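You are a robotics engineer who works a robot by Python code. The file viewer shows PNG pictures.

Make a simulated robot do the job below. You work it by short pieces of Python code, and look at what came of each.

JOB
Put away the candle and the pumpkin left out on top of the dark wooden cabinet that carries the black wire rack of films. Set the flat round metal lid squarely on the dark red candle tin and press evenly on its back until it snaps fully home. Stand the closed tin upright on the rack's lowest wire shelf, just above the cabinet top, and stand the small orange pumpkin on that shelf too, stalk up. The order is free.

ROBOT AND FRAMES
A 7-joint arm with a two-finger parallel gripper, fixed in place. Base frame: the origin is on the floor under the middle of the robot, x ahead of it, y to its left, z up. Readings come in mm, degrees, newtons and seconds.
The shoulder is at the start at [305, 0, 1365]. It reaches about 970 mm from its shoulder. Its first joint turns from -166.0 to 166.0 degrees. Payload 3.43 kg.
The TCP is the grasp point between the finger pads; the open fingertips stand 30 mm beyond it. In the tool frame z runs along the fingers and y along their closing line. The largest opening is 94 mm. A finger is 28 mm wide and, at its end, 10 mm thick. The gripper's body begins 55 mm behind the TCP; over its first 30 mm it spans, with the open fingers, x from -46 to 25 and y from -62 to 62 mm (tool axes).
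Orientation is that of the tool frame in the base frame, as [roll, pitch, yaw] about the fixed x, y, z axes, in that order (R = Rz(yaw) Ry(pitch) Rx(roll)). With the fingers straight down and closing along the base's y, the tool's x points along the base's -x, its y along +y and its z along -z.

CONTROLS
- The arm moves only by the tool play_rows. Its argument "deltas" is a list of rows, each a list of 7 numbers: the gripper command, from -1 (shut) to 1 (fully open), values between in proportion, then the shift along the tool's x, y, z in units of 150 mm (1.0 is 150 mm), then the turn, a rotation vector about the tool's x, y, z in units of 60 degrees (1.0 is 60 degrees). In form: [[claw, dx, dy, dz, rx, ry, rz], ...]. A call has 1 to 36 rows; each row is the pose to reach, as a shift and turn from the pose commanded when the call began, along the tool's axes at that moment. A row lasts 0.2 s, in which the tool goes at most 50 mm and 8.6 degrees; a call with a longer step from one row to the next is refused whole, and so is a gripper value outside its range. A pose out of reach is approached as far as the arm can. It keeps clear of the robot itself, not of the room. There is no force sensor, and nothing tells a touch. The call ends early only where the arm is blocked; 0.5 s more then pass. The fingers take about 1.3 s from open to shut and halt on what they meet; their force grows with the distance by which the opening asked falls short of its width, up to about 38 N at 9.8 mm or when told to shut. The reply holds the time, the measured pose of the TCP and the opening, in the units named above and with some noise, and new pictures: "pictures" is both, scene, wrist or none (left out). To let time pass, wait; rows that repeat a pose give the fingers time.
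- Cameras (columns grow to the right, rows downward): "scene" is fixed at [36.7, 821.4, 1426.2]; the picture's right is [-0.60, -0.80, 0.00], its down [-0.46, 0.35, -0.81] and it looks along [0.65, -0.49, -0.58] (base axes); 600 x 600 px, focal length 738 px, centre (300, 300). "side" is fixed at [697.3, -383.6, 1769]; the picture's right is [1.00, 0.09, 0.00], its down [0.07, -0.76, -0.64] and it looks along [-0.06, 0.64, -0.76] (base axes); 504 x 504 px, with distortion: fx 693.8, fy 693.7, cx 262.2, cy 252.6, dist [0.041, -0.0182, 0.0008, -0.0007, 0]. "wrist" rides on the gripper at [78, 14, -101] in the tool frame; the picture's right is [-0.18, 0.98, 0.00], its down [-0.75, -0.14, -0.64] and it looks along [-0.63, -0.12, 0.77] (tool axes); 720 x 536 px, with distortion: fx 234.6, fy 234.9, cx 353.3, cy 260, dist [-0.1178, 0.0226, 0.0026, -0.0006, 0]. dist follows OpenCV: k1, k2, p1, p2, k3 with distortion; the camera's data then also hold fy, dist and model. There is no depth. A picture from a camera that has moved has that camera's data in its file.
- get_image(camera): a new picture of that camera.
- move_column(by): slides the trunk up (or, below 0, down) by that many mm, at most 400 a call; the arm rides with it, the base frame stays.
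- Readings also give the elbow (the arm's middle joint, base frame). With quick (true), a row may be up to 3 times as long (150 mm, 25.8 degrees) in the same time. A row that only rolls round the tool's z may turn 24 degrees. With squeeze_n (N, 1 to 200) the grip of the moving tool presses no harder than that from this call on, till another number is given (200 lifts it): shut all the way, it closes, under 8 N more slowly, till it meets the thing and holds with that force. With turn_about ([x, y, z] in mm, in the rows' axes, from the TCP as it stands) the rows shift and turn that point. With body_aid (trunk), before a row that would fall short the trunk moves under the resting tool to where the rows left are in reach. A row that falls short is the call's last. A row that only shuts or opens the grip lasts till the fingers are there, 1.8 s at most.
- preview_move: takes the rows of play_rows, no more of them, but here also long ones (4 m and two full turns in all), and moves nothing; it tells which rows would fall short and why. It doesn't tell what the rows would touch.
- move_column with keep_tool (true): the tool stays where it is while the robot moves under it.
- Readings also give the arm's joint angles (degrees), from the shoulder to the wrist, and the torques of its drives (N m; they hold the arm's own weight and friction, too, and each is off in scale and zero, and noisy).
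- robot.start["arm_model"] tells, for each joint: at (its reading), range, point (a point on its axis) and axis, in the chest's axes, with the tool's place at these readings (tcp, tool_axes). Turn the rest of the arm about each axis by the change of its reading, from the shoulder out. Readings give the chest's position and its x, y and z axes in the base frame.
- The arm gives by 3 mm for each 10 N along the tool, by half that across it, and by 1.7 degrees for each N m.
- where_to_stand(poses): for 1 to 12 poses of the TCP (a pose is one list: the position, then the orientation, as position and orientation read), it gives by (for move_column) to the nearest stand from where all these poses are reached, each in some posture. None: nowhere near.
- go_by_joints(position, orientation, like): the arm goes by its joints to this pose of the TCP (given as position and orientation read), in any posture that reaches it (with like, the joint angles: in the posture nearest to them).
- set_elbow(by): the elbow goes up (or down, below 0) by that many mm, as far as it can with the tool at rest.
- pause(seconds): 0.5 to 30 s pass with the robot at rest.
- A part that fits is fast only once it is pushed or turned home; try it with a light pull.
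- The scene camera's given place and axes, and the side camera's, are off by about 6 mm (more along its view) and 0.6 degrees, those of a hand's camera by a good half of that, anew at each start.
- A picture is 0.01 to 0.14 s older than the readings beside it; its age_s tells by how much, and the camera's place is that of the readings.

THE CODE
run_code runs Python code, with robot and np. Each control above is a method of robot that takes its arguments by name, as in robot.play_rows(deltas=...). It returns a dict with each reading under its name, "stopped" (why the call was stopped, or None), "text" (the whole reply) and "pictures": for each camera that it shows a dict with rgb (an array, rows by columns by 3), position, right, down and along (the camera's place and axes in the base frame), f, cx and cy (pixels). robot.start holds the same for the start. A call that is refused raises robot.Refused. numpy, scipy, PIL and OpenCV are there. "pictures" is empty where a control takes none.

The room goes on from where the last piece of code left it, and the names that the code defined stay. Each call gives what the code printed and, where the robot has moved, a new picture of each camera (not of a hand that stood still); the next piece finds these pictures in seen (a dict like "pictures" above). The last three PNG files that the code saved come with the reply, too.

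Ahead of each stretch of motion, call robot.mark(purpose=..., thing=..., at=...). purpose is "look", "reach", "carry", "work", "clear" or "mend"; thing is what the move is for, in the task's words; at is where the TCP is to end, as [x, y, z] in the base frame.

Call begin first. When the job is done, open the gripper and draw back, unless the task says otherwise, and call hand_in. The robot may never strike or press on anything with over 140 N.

Request:
begin()

```text
The code runs in /workdir/runs/start0.
time_s: 0.0
position: [261.7, 431.6, 1087.0]
orientation: [-180.0, -0.1, 179.9]
gripper_width: 94.1
joint angles: [-41.0, 58.4, -79.3, 123.9, -113.2, 115.2, -23.3]
joint torques: [0.89, 17.59, 8.4, 3.89, 0.02, -0.1, -0.02]
elbow: [544.3, 256.5, 1162.9]
trunk travel left (down, up): [-480.0, 10.0]
chest position: [315.3, 13.9, 1363.5]
chest axes: [[1.0, -0.0001, -0.0075], [0.0, 1.0, -0.0094], [0.0075, 0.0094, 0.9999]]
at 0 s; pictures: scene, wrist, side
```

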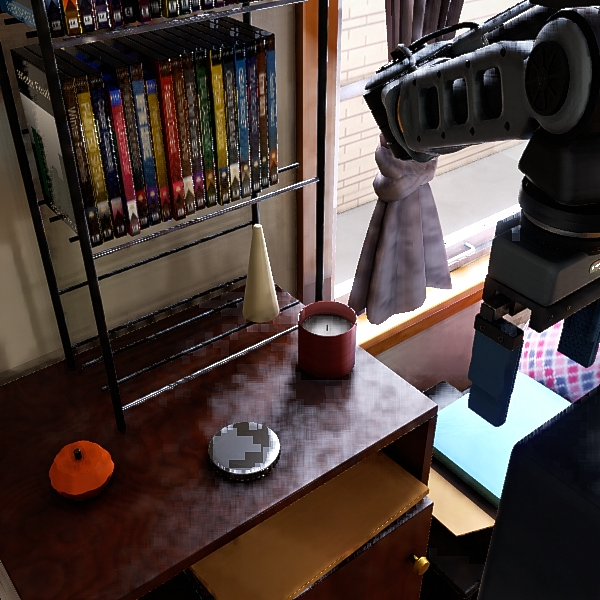

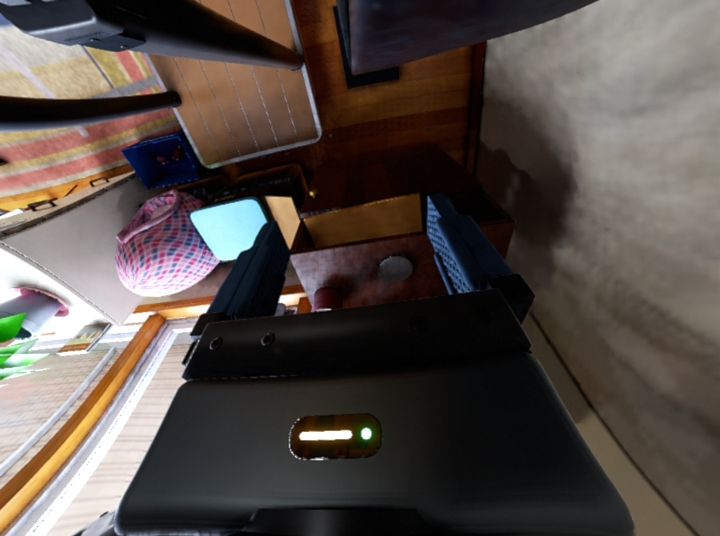

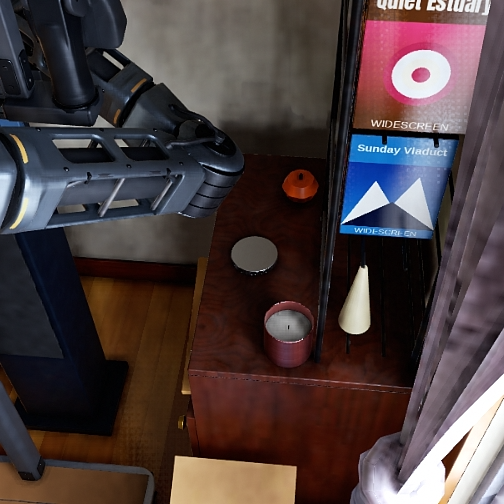

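```python
import json, os
from PIL import Image
s=robot.start
for k,v in s.items():
    if k!='pictures': print(k, v)
for c,p in s['pictures'].items():
    print(c,{k:(v if k!='rgb' else v.shape) for k,v in p.items()})
print(os.getcwd(), os.listdir('.'))
def up(rgb,box,sc,name,gamma=1.0):
    im=Image.fromarray((255*(rgb/255.)**gamma).astype(np.uint8)).crop(box)
    im=im.resize((int(im.width*sc),int(im.height*sc)),Image.BICUBIC); im.save(name)
up(s['pictures']['scene']['rgb'],(0,150,450,600),2.4,'a.png',0.7)
up(s['pictures']['side']['rgb'],(170,130,450,410),4,'b.png',0.7)
```

```text
stopped None
text time_s: 0.0
position: [261.7, 431.6, 1087.0]
orientation: [-180.0, -0.1, 179.9]
gripper_width: 94.1
joint angles: [-41.0, 58.4, -79.3, 123.9, -113.2, 115.2, -23.3]
joint torques: [0.89, 17.59, 8.4, 3.89, 0.02, -0.1, -0.02]
elbow: [544.3, 256.5, 1162.9]
trunk travel left (down, up): [-480.0, 10.0]
chest position: [315.3, 13.9, 1363.5]
chest axes: [[1.0, -0.0001, -0.0075], [0.0, 1.0, -0.0094], [0.0075, 0.0094, 0.9999]]
time_s 0.0
position [261.7, 431.6, 1087.0]
orientation [-180.0, -0.1, 179.9]
gripper_width 94.1
joint angles [-41.0, 58.4, -79.3, 123.9, -113.2, 115.2, -23.3]
joint torques [0.89, 17.59, 8.4, 3.89, 0.02, -0.1, -0.02]
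elbow [544.3, 256.5, 1162.9]
trunk travel left (down, up) [-480.0, 10.0]
chest position [315.3, 13.9, 1363.5]
chest axes [[1.0, -0.0001, -0.0075], [0.0, 1.0, -0.0094], [0.0075, 0.0094, 0.9999]]
arm_model {'at': [-41.05, 58.38, -79.34, 123.94, -113.21, 115.18, -23.35], 'range': [[-164.0, 164.0], [-84.0, 124.0], [-147.0, 147.0], [2.0, 147.0], [-164.0, 164.0], [-115.0, 115.0], [-172.0, 172.0]], 'point': [[-11.0, -13.8, 101.0], [-10.2, -12.9, 1.0], [67.8, 55.3, -61.1], [227.6, 245.7, -199.8], [140.4, 321.7, -164.9], [-62.7, 407.1, -62.7], [-61.8, 408.4, -132.7]], 'axis': [[0.0075, 0.0094, -0.9999], [0.6567, -0.7541, -0.0022], [0.6461, 0.5642, -0.5141], [0.5037, 0.1909, 0.8425], [-0.8365, 0.3515, 0.4205], [-0.3969, -0.9176, -0.0226], [0.0138, 0.0186, -0.9997]], 'slides': [False, False, False, False, False, False, False], 'tcp': [-59.9, 410.9, -267.7], 'tool_axes': [[-0.9999, 0.001, -0.0138], [0.0007, 0.9998, 0.0186], [0.0138, 0.0186, -0.9997]]}
scene {'position': array([  36.7,  821.4, 1426.2]), 'right': array([-0.6038, -0.7972,  0.    ]), 'down': array([-0.4642,  0.3516, -0.813 ]), 'along': array([ 0.6481, -0.4908, -0.5823]), 'f': 738.2, 'cx': 300.0, 'cy': 300.0, 'age_s': 0.016, 'rgb': (600, 600, 3)}
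wrist {'position': array([ 183.9,  445.8, 1188.6]), 'right': array([1.845e-01, 9.828e-01, 6.000e-04]), 'down': array([ 0.7541, -0.1419,  0.6413]), 'along': array([ 0.6302, -0.1179, -0.7674]), 'f': 234.6, 'cx': 353.3, 'cy': 260.0, 'fy': 234.9, 'dist': array([-0.1178,  0.0226,  0.0026, -0.0006,  0.    ]), 'model': 'radial', 'age_s': 0.019, 'rgb': (536, 720, 3)}
side {'position': array([ 697.3, -383.6, 1769. ]), 'right': array([0.996, 0.089, 0.   ]), 'down': array([ 0.068 , -0.7614, -0.6447]), 'along': array([-0.0574,  0.6421, -0.7645]), 'f': 693.8, 'cx': 262.2, 'cy': 252.6, 'fy': 693.7, 'dist': array([ 0.041 , -0.0182,  0.0008, -0.0007,  0.    ]), 'model': 'radial', 'age_s': 0.023, 'rgb': (504, 504, 3)}
/workdir/runs/start0 ['now.json', '.link', '.new', '.mark', '.shown', 'printed.txt', 'pics']
at 0 s; pictures: a.png, b.png
```

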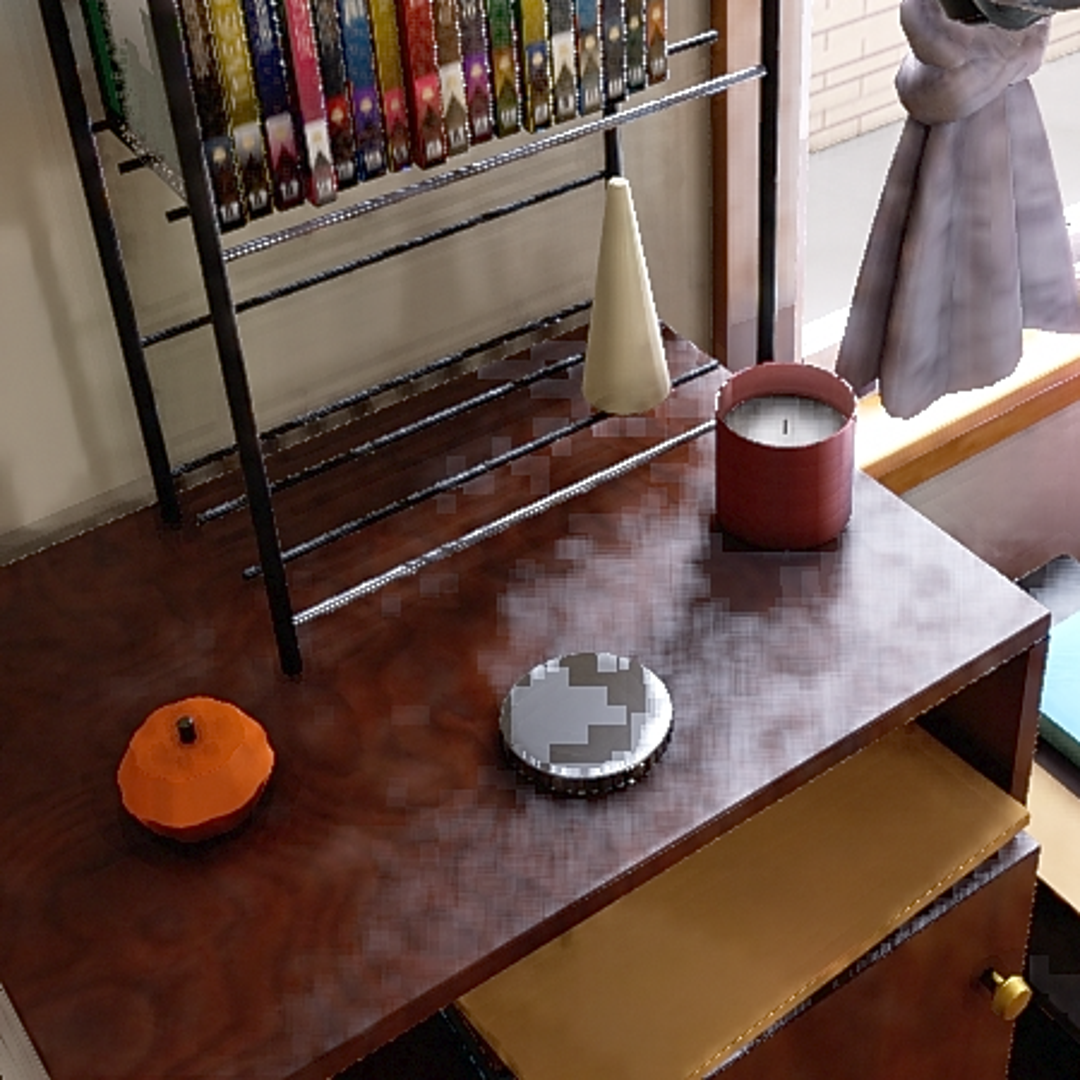

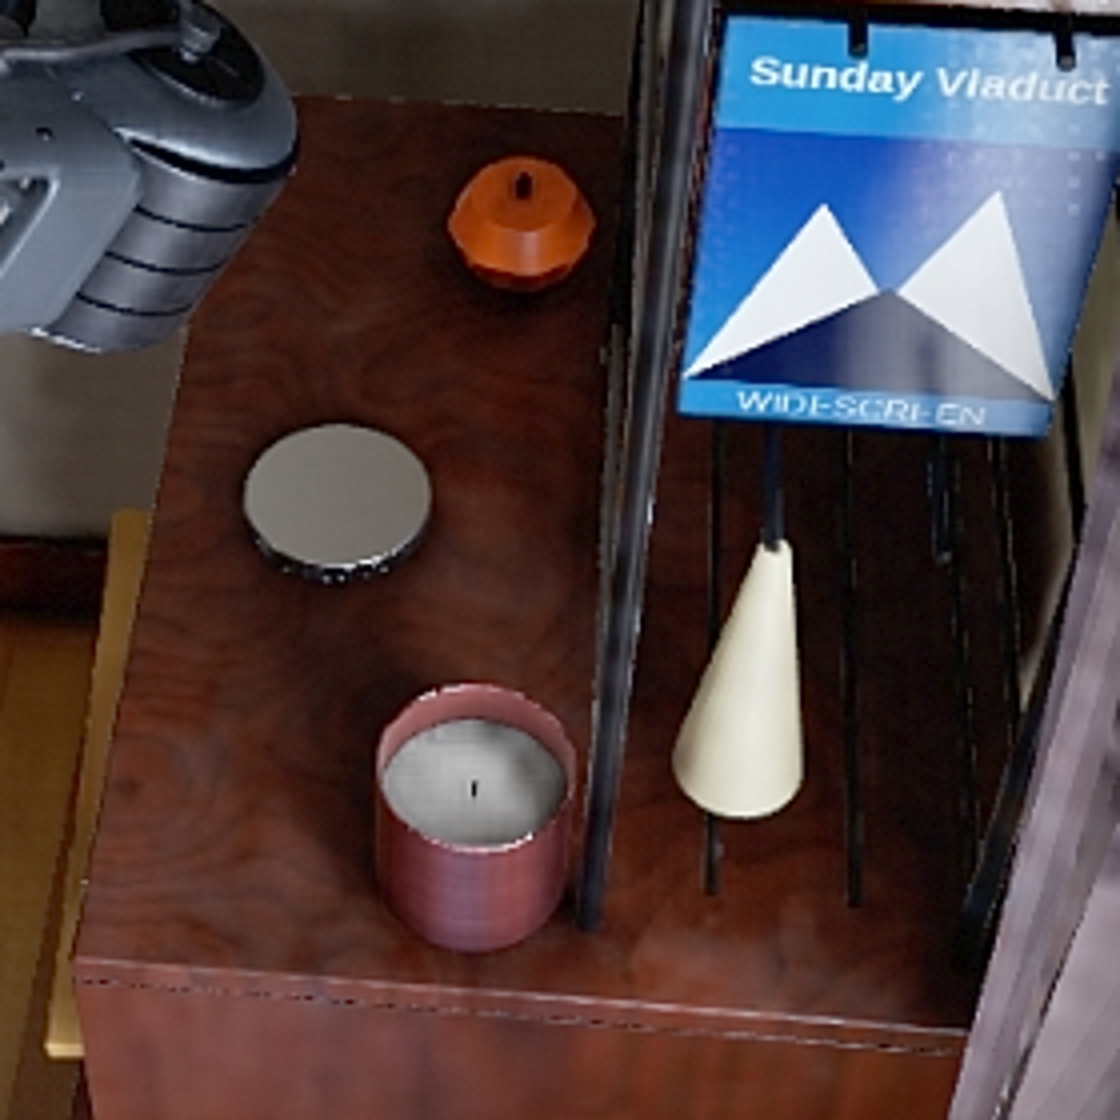

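```python
import cv2
from scipy.spatial.transform import Rotation as Rot
from scipy.optimize import least_squares
def K(p): return np.array([[p['f'],0,p['cx']],[0,p.get('fy',p['f']),p['cy']],[0,0,1.]])
def Rm(p):
    R=np.array([p['right'],p['down'],p['along']],float)
    U,_,Vt=np.linalg.svd(R); return U@Vt
def ray(p,u,v):
    d=np.array(p.get('dist',np.zeros(5)),float)
    xy=cv2.undistortPointsIter(np.array([[[u,v]]],float),K(p),d,None,None,(3,100,1e-9))[0,0]
    r=Rm(p).T@np.array([xy[0],xy[1],1.]); return r/np.linalg.norm(r)
def proj(p,X):
    X=np.atleast_2d(np.array(X,float)); c=(X-p['position'])@Rm(p).T
    d=np.array(p.get('dist',np.zeros(5)),float)
    return cv2.projectPoints(c,np.zeros(3),np.zeros(3),K(p),d)[0][:,0,:]
def tri(*obs):
    A=np.zeros((3,3));b=np.zeros(3)
    for p,u,v in obs:
        r=ray(p,u,v);M=np.eye(3)-np.outer(r,r);A+=M;b+=M@p['position']
    X=np.linalg.solve(A,b)
    return X.round(1),[ (proj(p,X)[0]-[u,v]).round(1) for p,u,v in obs]
def onz(p,u,v,z):
    r=ray(p,u,v);return (p['position']+r*(z-p['position'][2])/r[2]).round(1)
S0=s['pictures']['scene'];D0=s['pictures']['side'];W0=s['pictures']['wrist']
def avg(cam,n=6):
    ims=[]
    for i in range(n):
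        r=robot.get_image(camera=cam); ims.append(r['pictures'][cam]['rgb'].astype(float))
    p=dict(r['pictures'][cam]);p['rgb']=np.mean(ims,0);return p
SA=avg('scene');DA=avg('side')
a=lambda x,y:(S0,(x+.5)/2.4-.5,150+(y+.5)/2.4-.5)
b=lambda x,y:(D0,170+(x+.5)/4-.5,130+(y+.5)/4-.5)
print('stalk top',tri(a(185,721),b(523,177)))
print('lid',tri(a(587,714),b(338,495)))
print('tin rim',tri(a(786,404),b(476,767)))
print('wick top',tri(a(786,420),b(474,781)))
print('corner',tri(a(1049,613),b(76,957)))
print('cone top',tri(a(617,180),b(773,545)))
print('wire 2 end',tri(a(718,365),b(711,890)))
up(SA['rgb'],(30,200,370,460),4,'a.png',0.6)
up(DA['rgb'],(250,230,450,400),6,'b.png',0.5)
up(W0['rgb'],(260,180,460,330),6,'c.png',0.6)
```

```text
stalk top (array([680.7, 667.3, 775.6]), [array([-2. , -1.2]), array([-1. ,  0.9])])
lid (array([602. , 484.6, 729.1]), [array([-1.6, -0.9]), array([-0.9,  0.7])])
tin rim (array([681.6, 285.7, 795.4]), [array([-0.6, -0.3]), array([-0.5,  0.3])])
wick top (array([680.9, 286.1, 784.1]), [array([-0.7, -0.4]), array([-0.6,  0.4])])
corner (array([514.3, 224.8, 718.1]), [array([-0.5, -0.2]), array([-0.4,  0.2])])
cone top (array([794.4, 324.5, 909.2]), [array([-0.5, -0.3]), array([-0.4,  0.4])])
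wire 2 end (array([784.1, 259.4, 754. ]), [array([-1. , -0.5]), array([-0.8,  0.6])])
at 0 s; pictures: a.png, b.png, c.png
```

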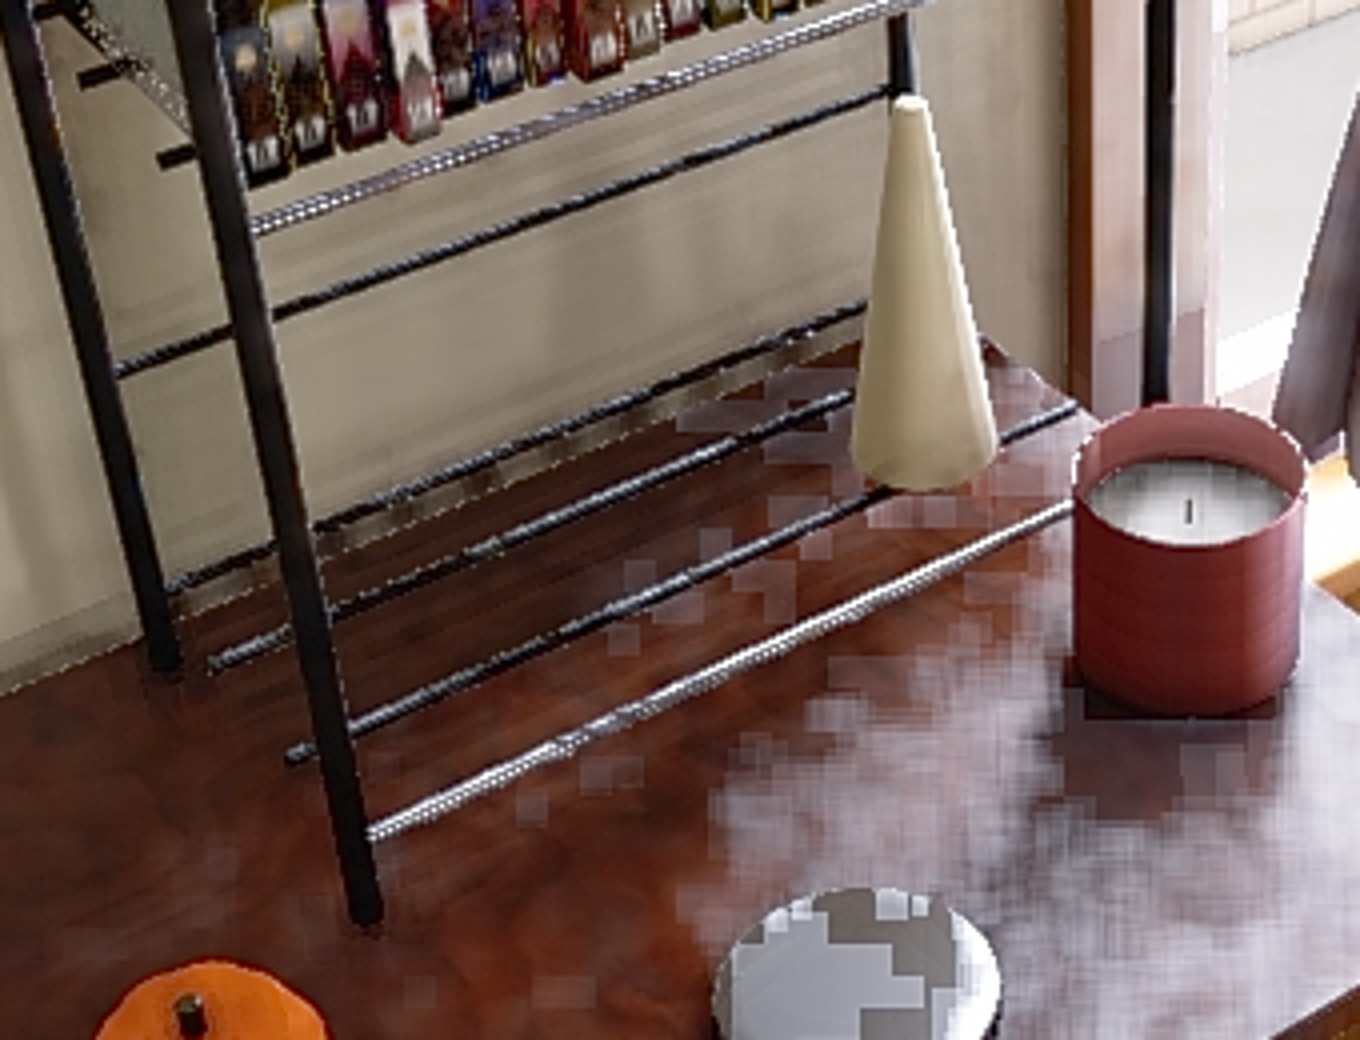

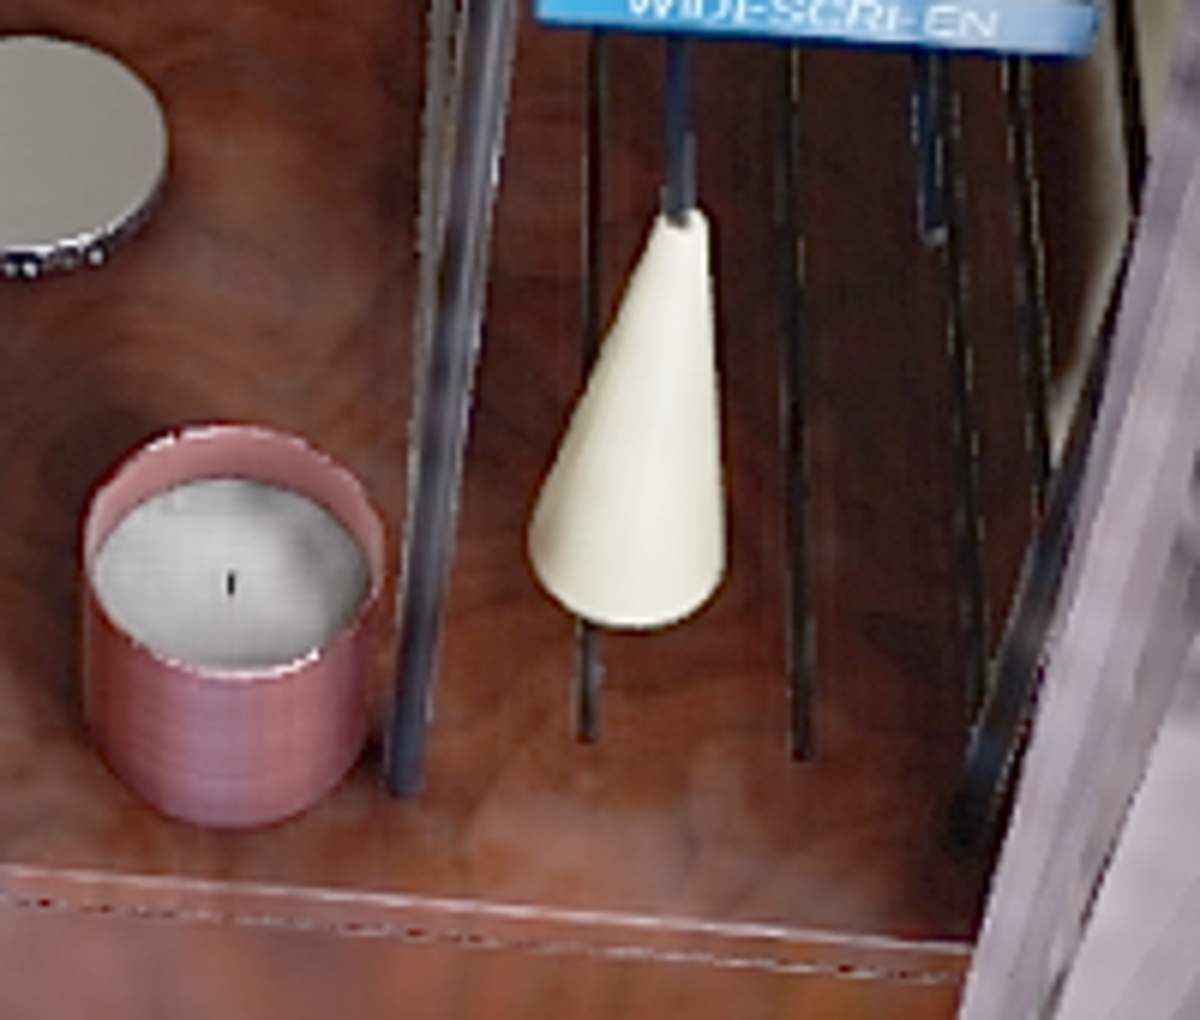

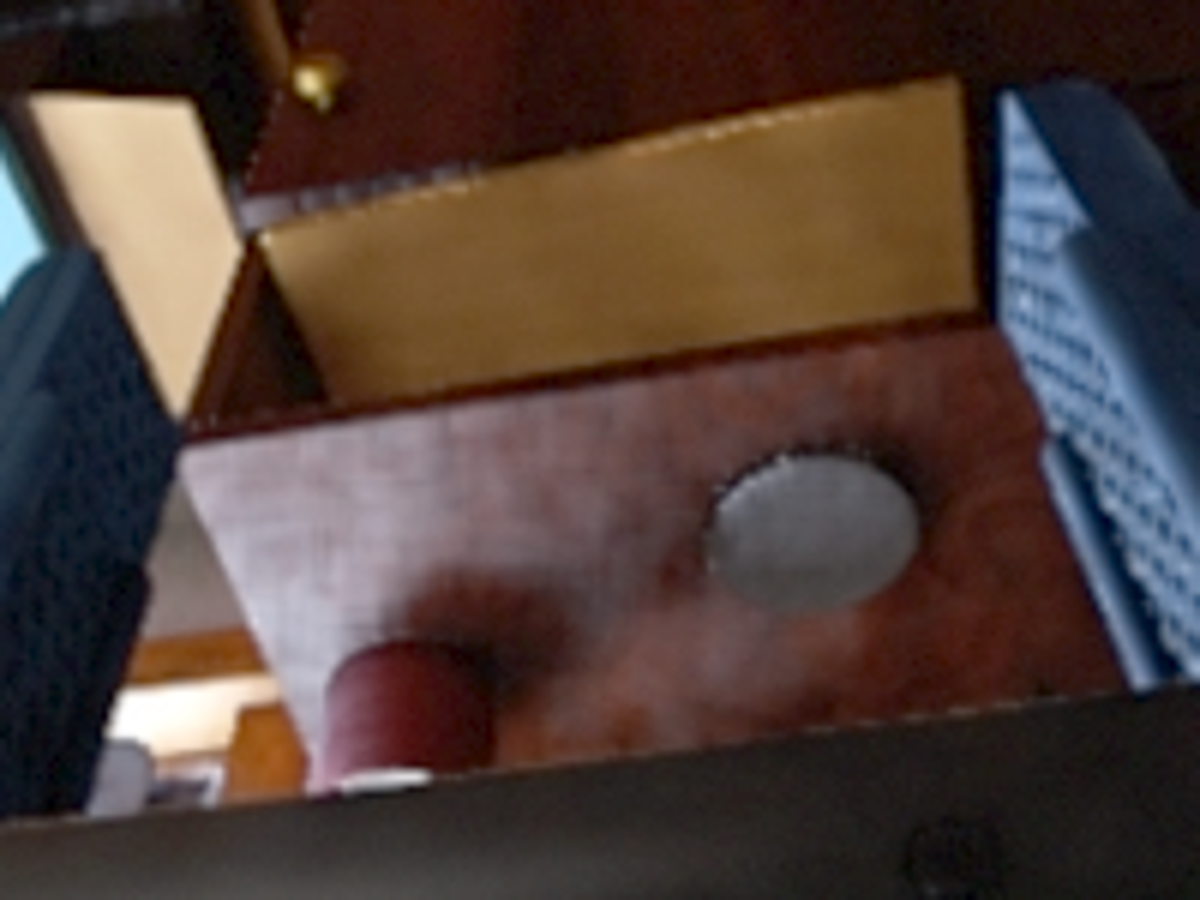

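```python
a2=lambda x,y:(S0,30+(x+.5)/4-.5,200+(y+.5)/4-.5)
b2=lambda x,y:(D0,250+(x+.5)/6-.5,230+(y+.5)/6-.5)
zt=718
print('front-left foot',onz(*a2(367,918),zt),'back-left foot',onz(*a2(165,665),zt))
print('front-right foot',onz(*b2(402,788),zt),'back right',onz(*b2(962,840),zt))
def onx(p,u,v,x):
    r=ray(p,u,v);return (p['position']+r*(x-p['position'][0])/r[0]).round(1)
def ony(p,u,v,y):
    r=ray(p,u,v);return (p['position']+r*(y-p['position'][1])/r[1]).round(1)
for z in (750,754):
  print(z)
  for n,pts in dict(w1=[(370,835),(1072,510)],w2=[(287,757),(1075,405)],w3=[(210,665),(850,395)],w4=[(168,590),(865,305)]).items():
    print(n,[onz(*a2(*q),z) for q in pts])
  print('side w2',onz(*b2(587,738),z),onz(*b2(598,40),z),'w3',onz(*b2(803,757),z),onz(*b2(788,50),z),'w4',onz(*b2(985,700),z),onz(*b2(945,150),z))
print('cab edges', onz(*a(1049,613),zt),onz(*a(300,1075),zt),onz(*a(0,985),zt),onz(*a(45,1078),zt),onz(*a(662,322),zt),onz(*b(190,320),zt),onz(*b(970,1030),zt),onz(*b(300,97),zt))
for x in (725,730,735):
    print(x,'w1',onx(*a2(370,835),x),onx(*a2(1072,510),x),'shelf2 front',onx(*a(225,257),x),onx(*a(765,71),x))
print('films', tri(a(658,82),b(678,412)))
up(SA['rgb'],(0,0,360,300),4,'a.png',0.6)
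up(SA['rgb'],(340,0,600,460),3,'b.png',0.5)
up(DA['rgb'],(0,0,504,504),2.5,'c.png',0.6)
```

```text
front-left foot [733.6 590.3 718. ] back-left foot [895.5 592.1 718. ]
front-right foot [735.2 260.8 718. ] back right [896.6 258.2 718. ]
750
w1 [array([735.8, 583.2, 750. ]), array([735.9, 296.3, 750. ])]
w2 [array([786.9, 588.8, 750. ]), array([788.9, 254.9, 750. ])]
w3 [array([847.2, 589.9, 750. ]), array([847.9, 321.6, 750. ])]
w4 [array([895.3, 585. , 750. ]), array([897.6, 281.3, 750. ])]
side w2 [786.  262.4 750. ] [787.  529.3 750. ] w3 [847.  261.7 750. ] [848.6 530.4 750. ] w4 [899.4 285.6 750. ] [897.5 492.1 750. ]
754
w1 [array([731.7, 584.6, 754. ]), array([731.7, 299.5, 754. ])]
w2 [array([782.5, 590.1, 754. ]), array([784.5, 258.2, 754. ])]
w3 [array([842.4, 591.3, 754. ]), array([843.1, 324.5, 754. ])]
w4 [array([890.2, 586.3, 754. ]), array([892.5, 284.5, 754. ])]
side w2 [785.6 259.9 754. ] [786.6 525.7 754. ] w3 [846.5 259.2 754. ] [848.  526.8 754. ] w4 [898.6 283.  754. ] [896.7 488.7 754. ]
cab edges [513.6 224.4 718. ] [507.  697.1 718. ] [631.9 786.6 718. ] [573.2 786.9 718. ] [887.5 229.2 718. ] [514.1 607.9 718. ] [898.7 224.2 718. ] [553.2 785.2 718. ]
725 w1 [725.  586.9 760.4] [725.  304.5 760.5] shelf2 front [725.  586.3 990.2] [725.  269.7 989.9]
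730 w1 [730.  585.2 755.6] [730.  300.8 755.7] shelf2 front [730.  584.6 987.1] [730.  265.7 986.7]
735 w1 [735.  583.5 750.8] [735.  297.  750.8] shelf2 front [735.  582.9 983.9] [735.  261.6 983.5]
films (array([751.2, 322.4, 988.3]), [array([0.4, 0.3]), array([ 0.3, -0.3])])
at 0 s; pictures: a.png, b.png, c.png
```

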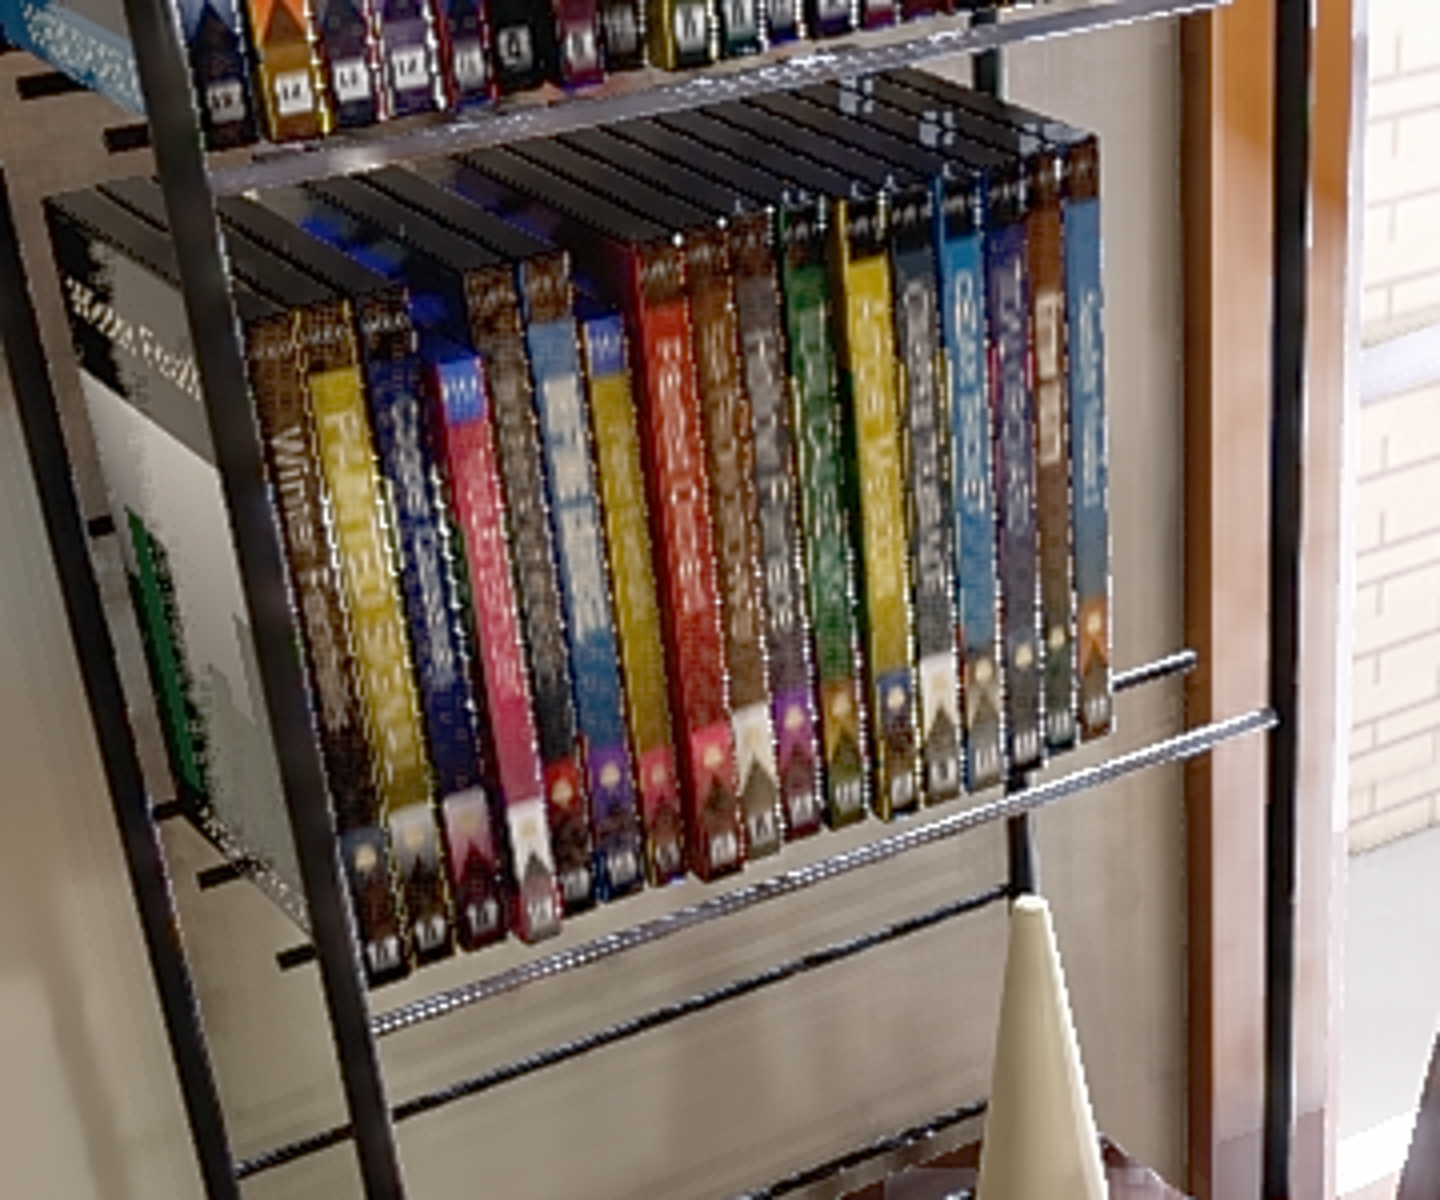

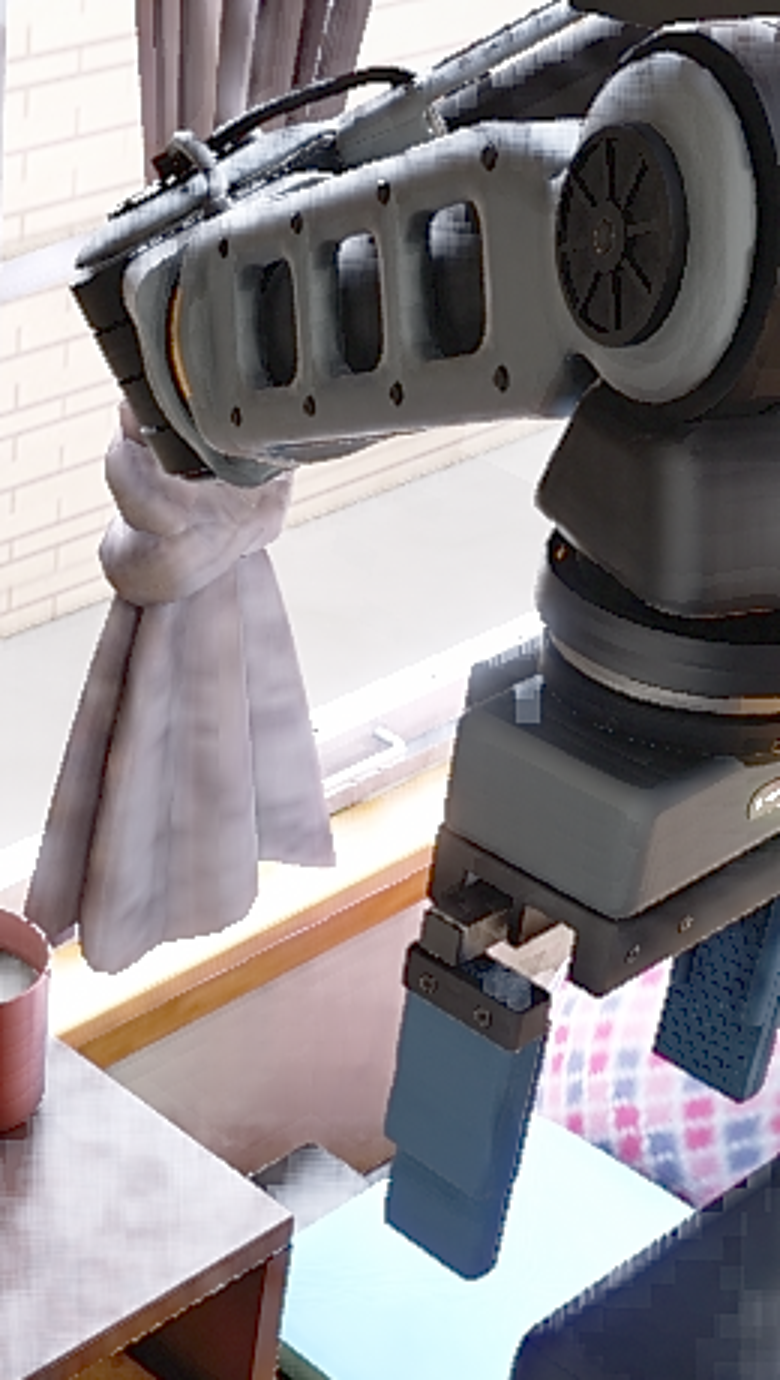

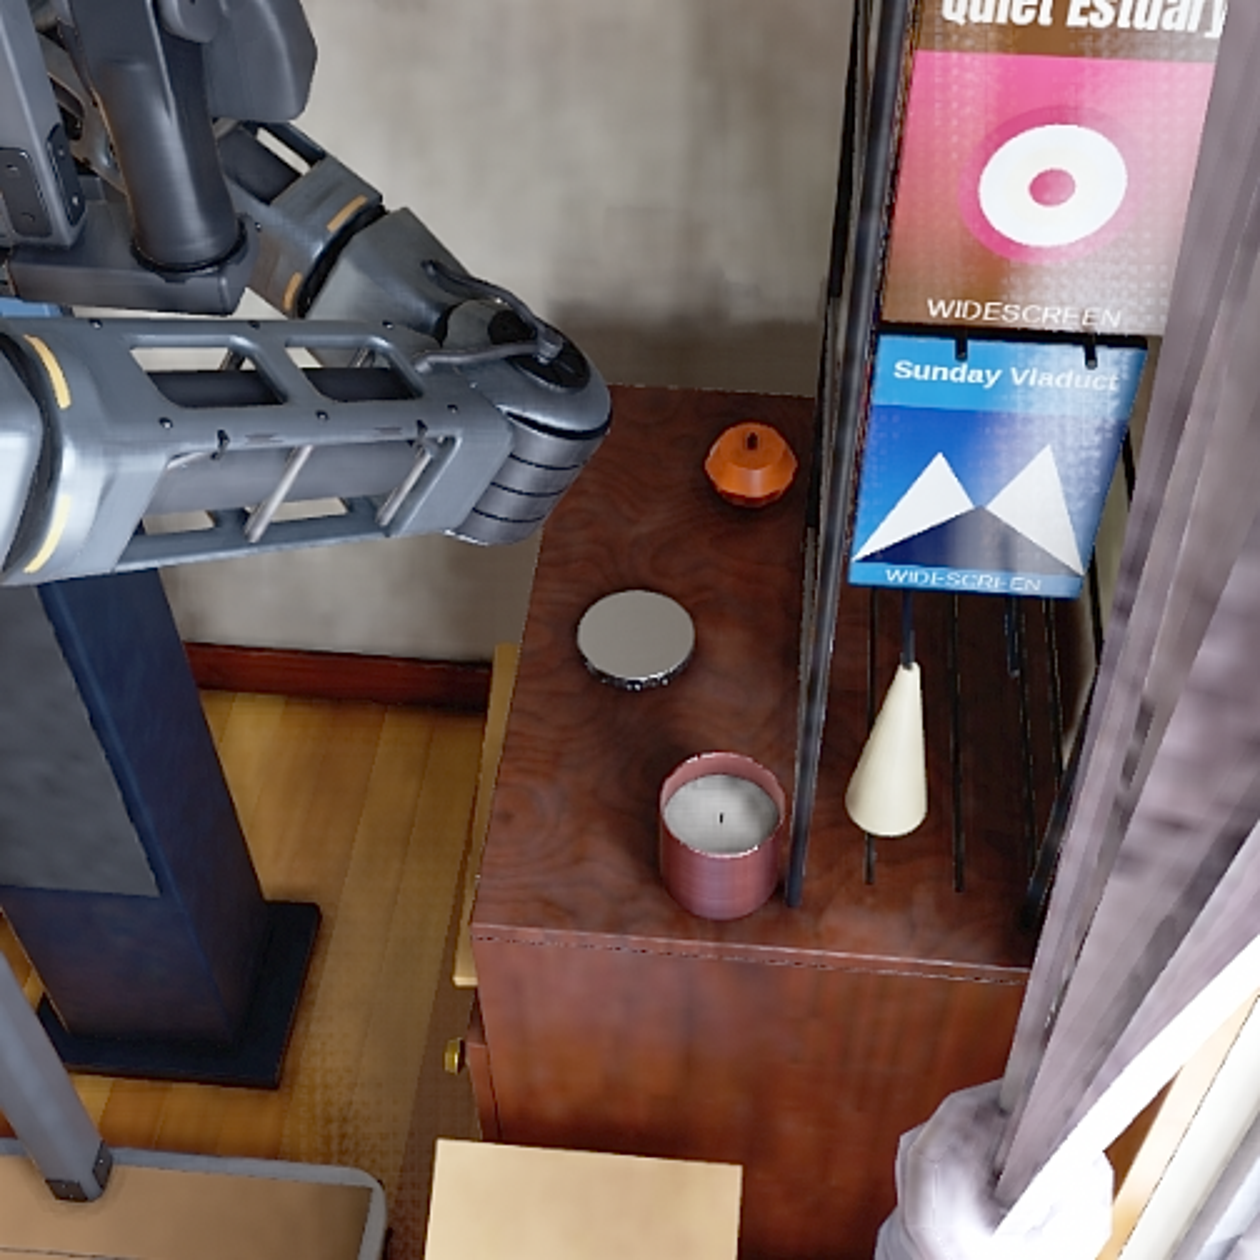

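```python
from PIL import ImageDraw
from scipy.ndimage import map_coordinates, gaussian_filter
def circ(c,r,n=90,a0=0,a1=360):
    t=np.radians(np.linspace(a0,a1,n));return np.c_[c[0]+r*np.cos(t),c[1]+r*np.sin(t),np.full(n,c[2])]
def overlay(p,box,sc,name,curves=(),gamma=0.6,pts=()):
    im=Image.fromarray((255*(np.clip(p['rgb'],0,255)/255.)**gamma).astype(np.uint8)).crop(box)
    im=im.resize((int(im.width*sc),int(im.height*sc)),Image.BICUBIC);d=ImageDraw.Draw(im)
    for C in curves:
        uv=(proj(p,C)+.5-np.array(box[:2]))*sc
        for q in uv: d.ellipse([q[0]-1,q[1]-1,q[0]+1,q[1]+1],fill=(0,255,0))
    for q in pts:
        q=(np.array(q)+.5-np.array(box[:2]))*sc; d.ellipse([q[0]-1.5,q[1]-1.5,q[0]+1.5,q[1]+1.5],fill=(255,255,0))
    if name: im.save(name)
    return im
def tile(ims,name,cols=None):
    cols=cols or len(ims);w=max(i.width for i in ims);h=max(i.height for i in ims);rows=-(-len(ims)//cols)
    T=Image.new('RGB',(w*cols,h*rows))
    for k,i in enumerate(ims):T.paste(i,((k%cols)*w,(k//cols)*h))
    T.save(name)
tin=[circ((681.6,285.7,795.4),38.5,40),circ((681.6,285.7,718),38.5,40)]
lid=[circ((602,484.6,730),41,40),circ((602,484.6,718),41,40)]
pk=[circ((680.7,667.3,742),36,30)]
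tile([overlay(SA,(285,290,375,390),7,None,tin),overlay(DA,(245,285,335,385),7,None,tin)],'a.png')
tile([overlay(SA,(200,405,290,495),7,None,lid),overlay(DA,(210,215,300,305),7,None,lid)],'b.png')
tile([overlay(SA,(40,425,130,515),7,None,[]),overlay(DA,(270,155,330,215),10.5,None,[])],'c.png')
print('tower base',onz(D0,275/2.5,1085/2.5,0),onz(D0,320/2.5,905/2.5,0),onz(D0,222/2.5,1055/2.5,20),onz(D0,265/2.5,915/2.5,20))
for z in (900,950,1000,1050): print(z,onz(S0,513,447,z),onz(S0,600,388,z),onz(D0,158/2.5,570/2.5,z))
```

```text
tower base [209.6 422.4   0. ] [209.5 648.8   0. ] [149.6 442.8  20. ] [154.8 618.6  20. ]
900 [306.4 361.2 900. ] [305.8 222.6 900. ] [293.8 370.6 900. ]
950 [280.8 404.9 950. ] [280.3 279.5 950. ] [317.  327.2 950. ]
1000 [ 255.2  448.7 1000. ] [ 254.7  336.4 1000. ] [ 340.2  283.8 1000. ]
1050 [ 229.5  492.4 1050. ] [ 229.1  393.3 1050. ] [ 363.4  240.4 1050. ]
at 0 s; pictures: a.png, b.png, c.png
```

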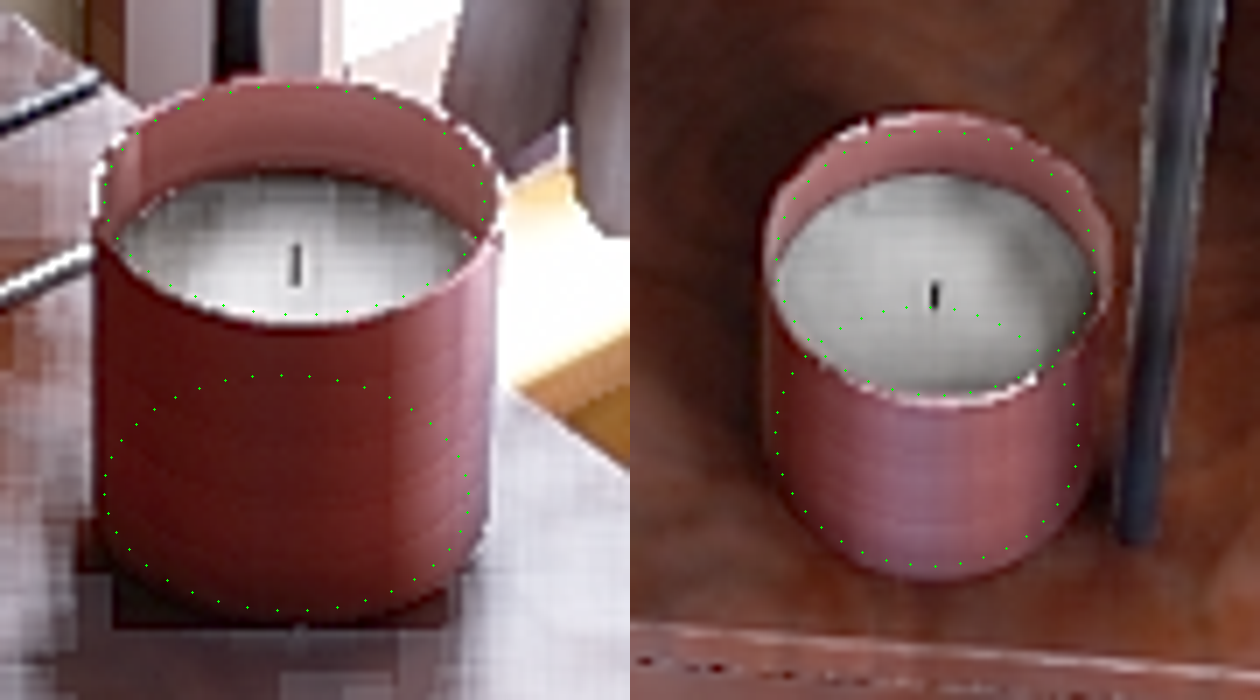

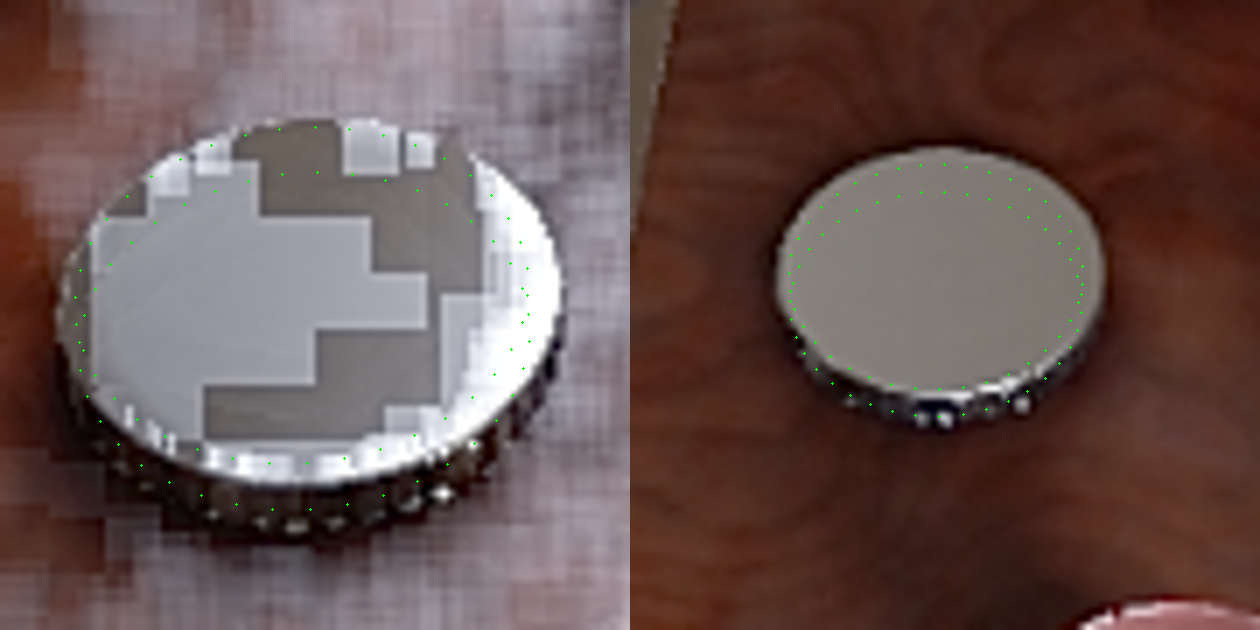

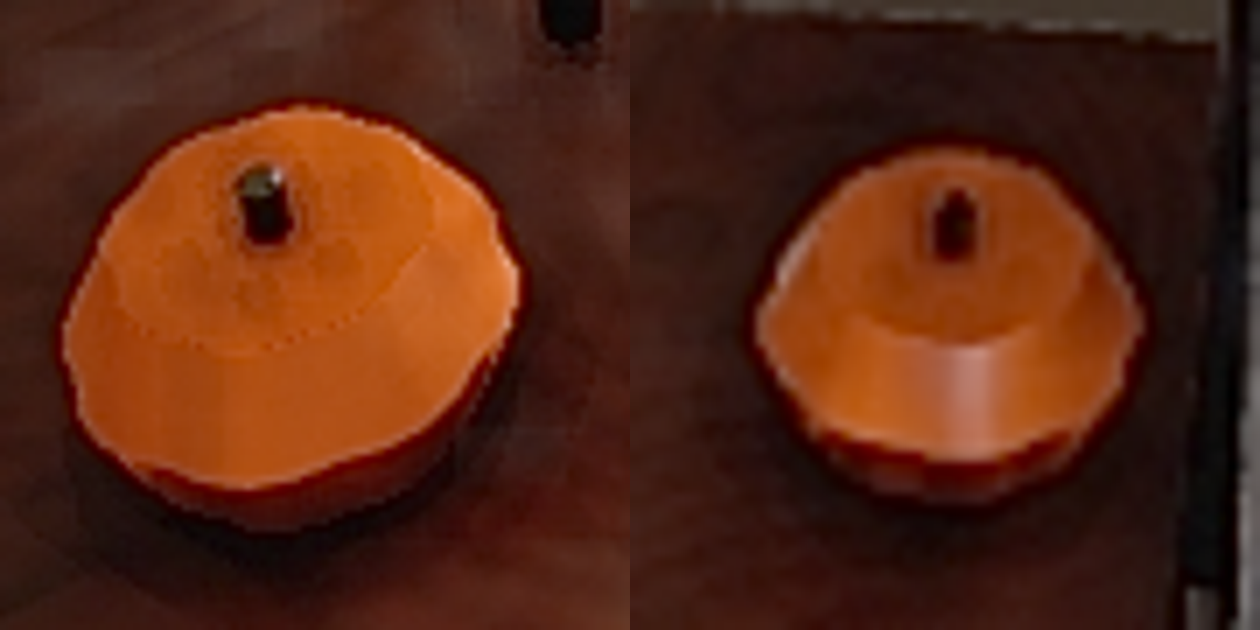

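```python
def edges(p,c,r,span=4,n=72,a0=0,a1=360,chan=None,sign=0,sig=0.6):
    g=p['rgb'].astype(float)
    g=np.stack([gaussian_filter(g[...,k],sig) for k in range(3)],-1)
    C=proj(p,circ(c,r,n,a0,a1));C2=proj(p,circ(c,r+.5,n,a0,a1));out=[]
    T=np.gradient(C,axis=0)
    for q,q2,t in zip(C,C2,T):
        nn=np.array([t[1],-t[0]]);nn/=np.linalg.norm(nn)
        if nn@(q2-q)<0: nn=-nn
        ss=np.arange(-span,span+.01,.1);P=q+ss[:,None]*nn
        v=np.stack([map_coordinates(g[...,k],[P[:,1],P[:,0]],order=3,mode='nearest') for k in range(3)],-1)
        dv=np.gradient(v,axis=0)
        if chan is None: m=np.linalg.norm(dv,axis=1)
        else: m=dv@np.array(chan)*sign
        out.append(P[np.argmax(m)])
    return np.array(out)
def fitz(p,E,z):
    P=np.array([p['position']+(rr:=ray(p,*e))*(z-p['position'][2])/rr[2] for e in E])[:,:2]
    f=lambda x:np.linalg.norm(P-x[:2],axis=1)-x[2]
    c=P.mean(0);r=least_squares(f,[*c,np.linalg.norm(P-c,axis=1).mean()],loss='soft_l1',f_scale=.4)
    return r.x.round(2),np.median(abs(r.fun)).round(2)
E1=edges(DA,(602.5,485,730),45,3,chan=[0,1,1],sign=-1)
E2=edges(SA,(603.5,483.5,730),45,3,chan=[0,1,1],sign=-1)
E3=edges(W0,(602,485,730),45,4,chan=[0,1,1],sign=-1)
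for z in (726,730,734): print(z,fitz(DA,E1,z),fitz(SA,E2,z),fitz(W0,E3,z))
tile([overlay(SA,(200,405,290,495),6,None,pts=E2),overlay(DA,(210,215,300,305),6,None,pts=E1),overlay(W0,(365,240,425,300),9,None,pts=E3)],'b.png')
tin=[circ((682,285.7,795.4),42,40),circ((682,285.7,718),42,40)]
tile([overlay(SA,(285,290,375,390),7,None,tin),overlay(DA,(245,285,335,385),7,None,tin)],'a.png')
# gripper in the scene and wrist cameras
def Rt(r): return Rot.from_euler('xyz',r['orientation'],degrees=True).as_matrix()
def T2B(r,P): return np.array(r['position'])+np.atleast_2d(P)@Rt(r).T
def fingers(w):
    L=[]
    for sg in (1,-1):
        for yy in (w/2,w/2+10):
            L.append([[x,sg*yy,30] for x in np.linspace(-14,14,8)])
        for x in (-14,14): L.append([[x,sg*w/2,z] for z in np.linspace(-30,30,13)])
    return [np.array(l) for l in L]
F=[T2B(s,l) for l in fingers(94.1)]
tile([overlay(SA,(450,270,600,440),4.5,None,F,.5),overlay(W0,(180,170,550,340),3,None,F,.5)],'c.png',1)
```

```text
726 (array([603.12, 489.35,  45.62]), np.float64(0.31)) (array([603.77, 481.75,  45.12]), np.float64(0.35)) (array([613.42, 479.34,  44.  ]), np.float64(1.88))
730 (array([603.48, 486.  ,  45.44]), np.float64(0.3)) (array([600.53, 483.69,  44.86]), np.float64(0.35)) (array([609.7 , 479.05,  43.62]), np.float64(1.86))
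734 (array([603.84, 482.65,  45.27]), np.float64(0.3)) (array([597.29, 485.63,  44.6 ]), np.float64(0.34)) (array([605.99, 478.76,  43.24]), np.float64(1.85))
at 0 s; pictures: b.png, a.png, c.png
```

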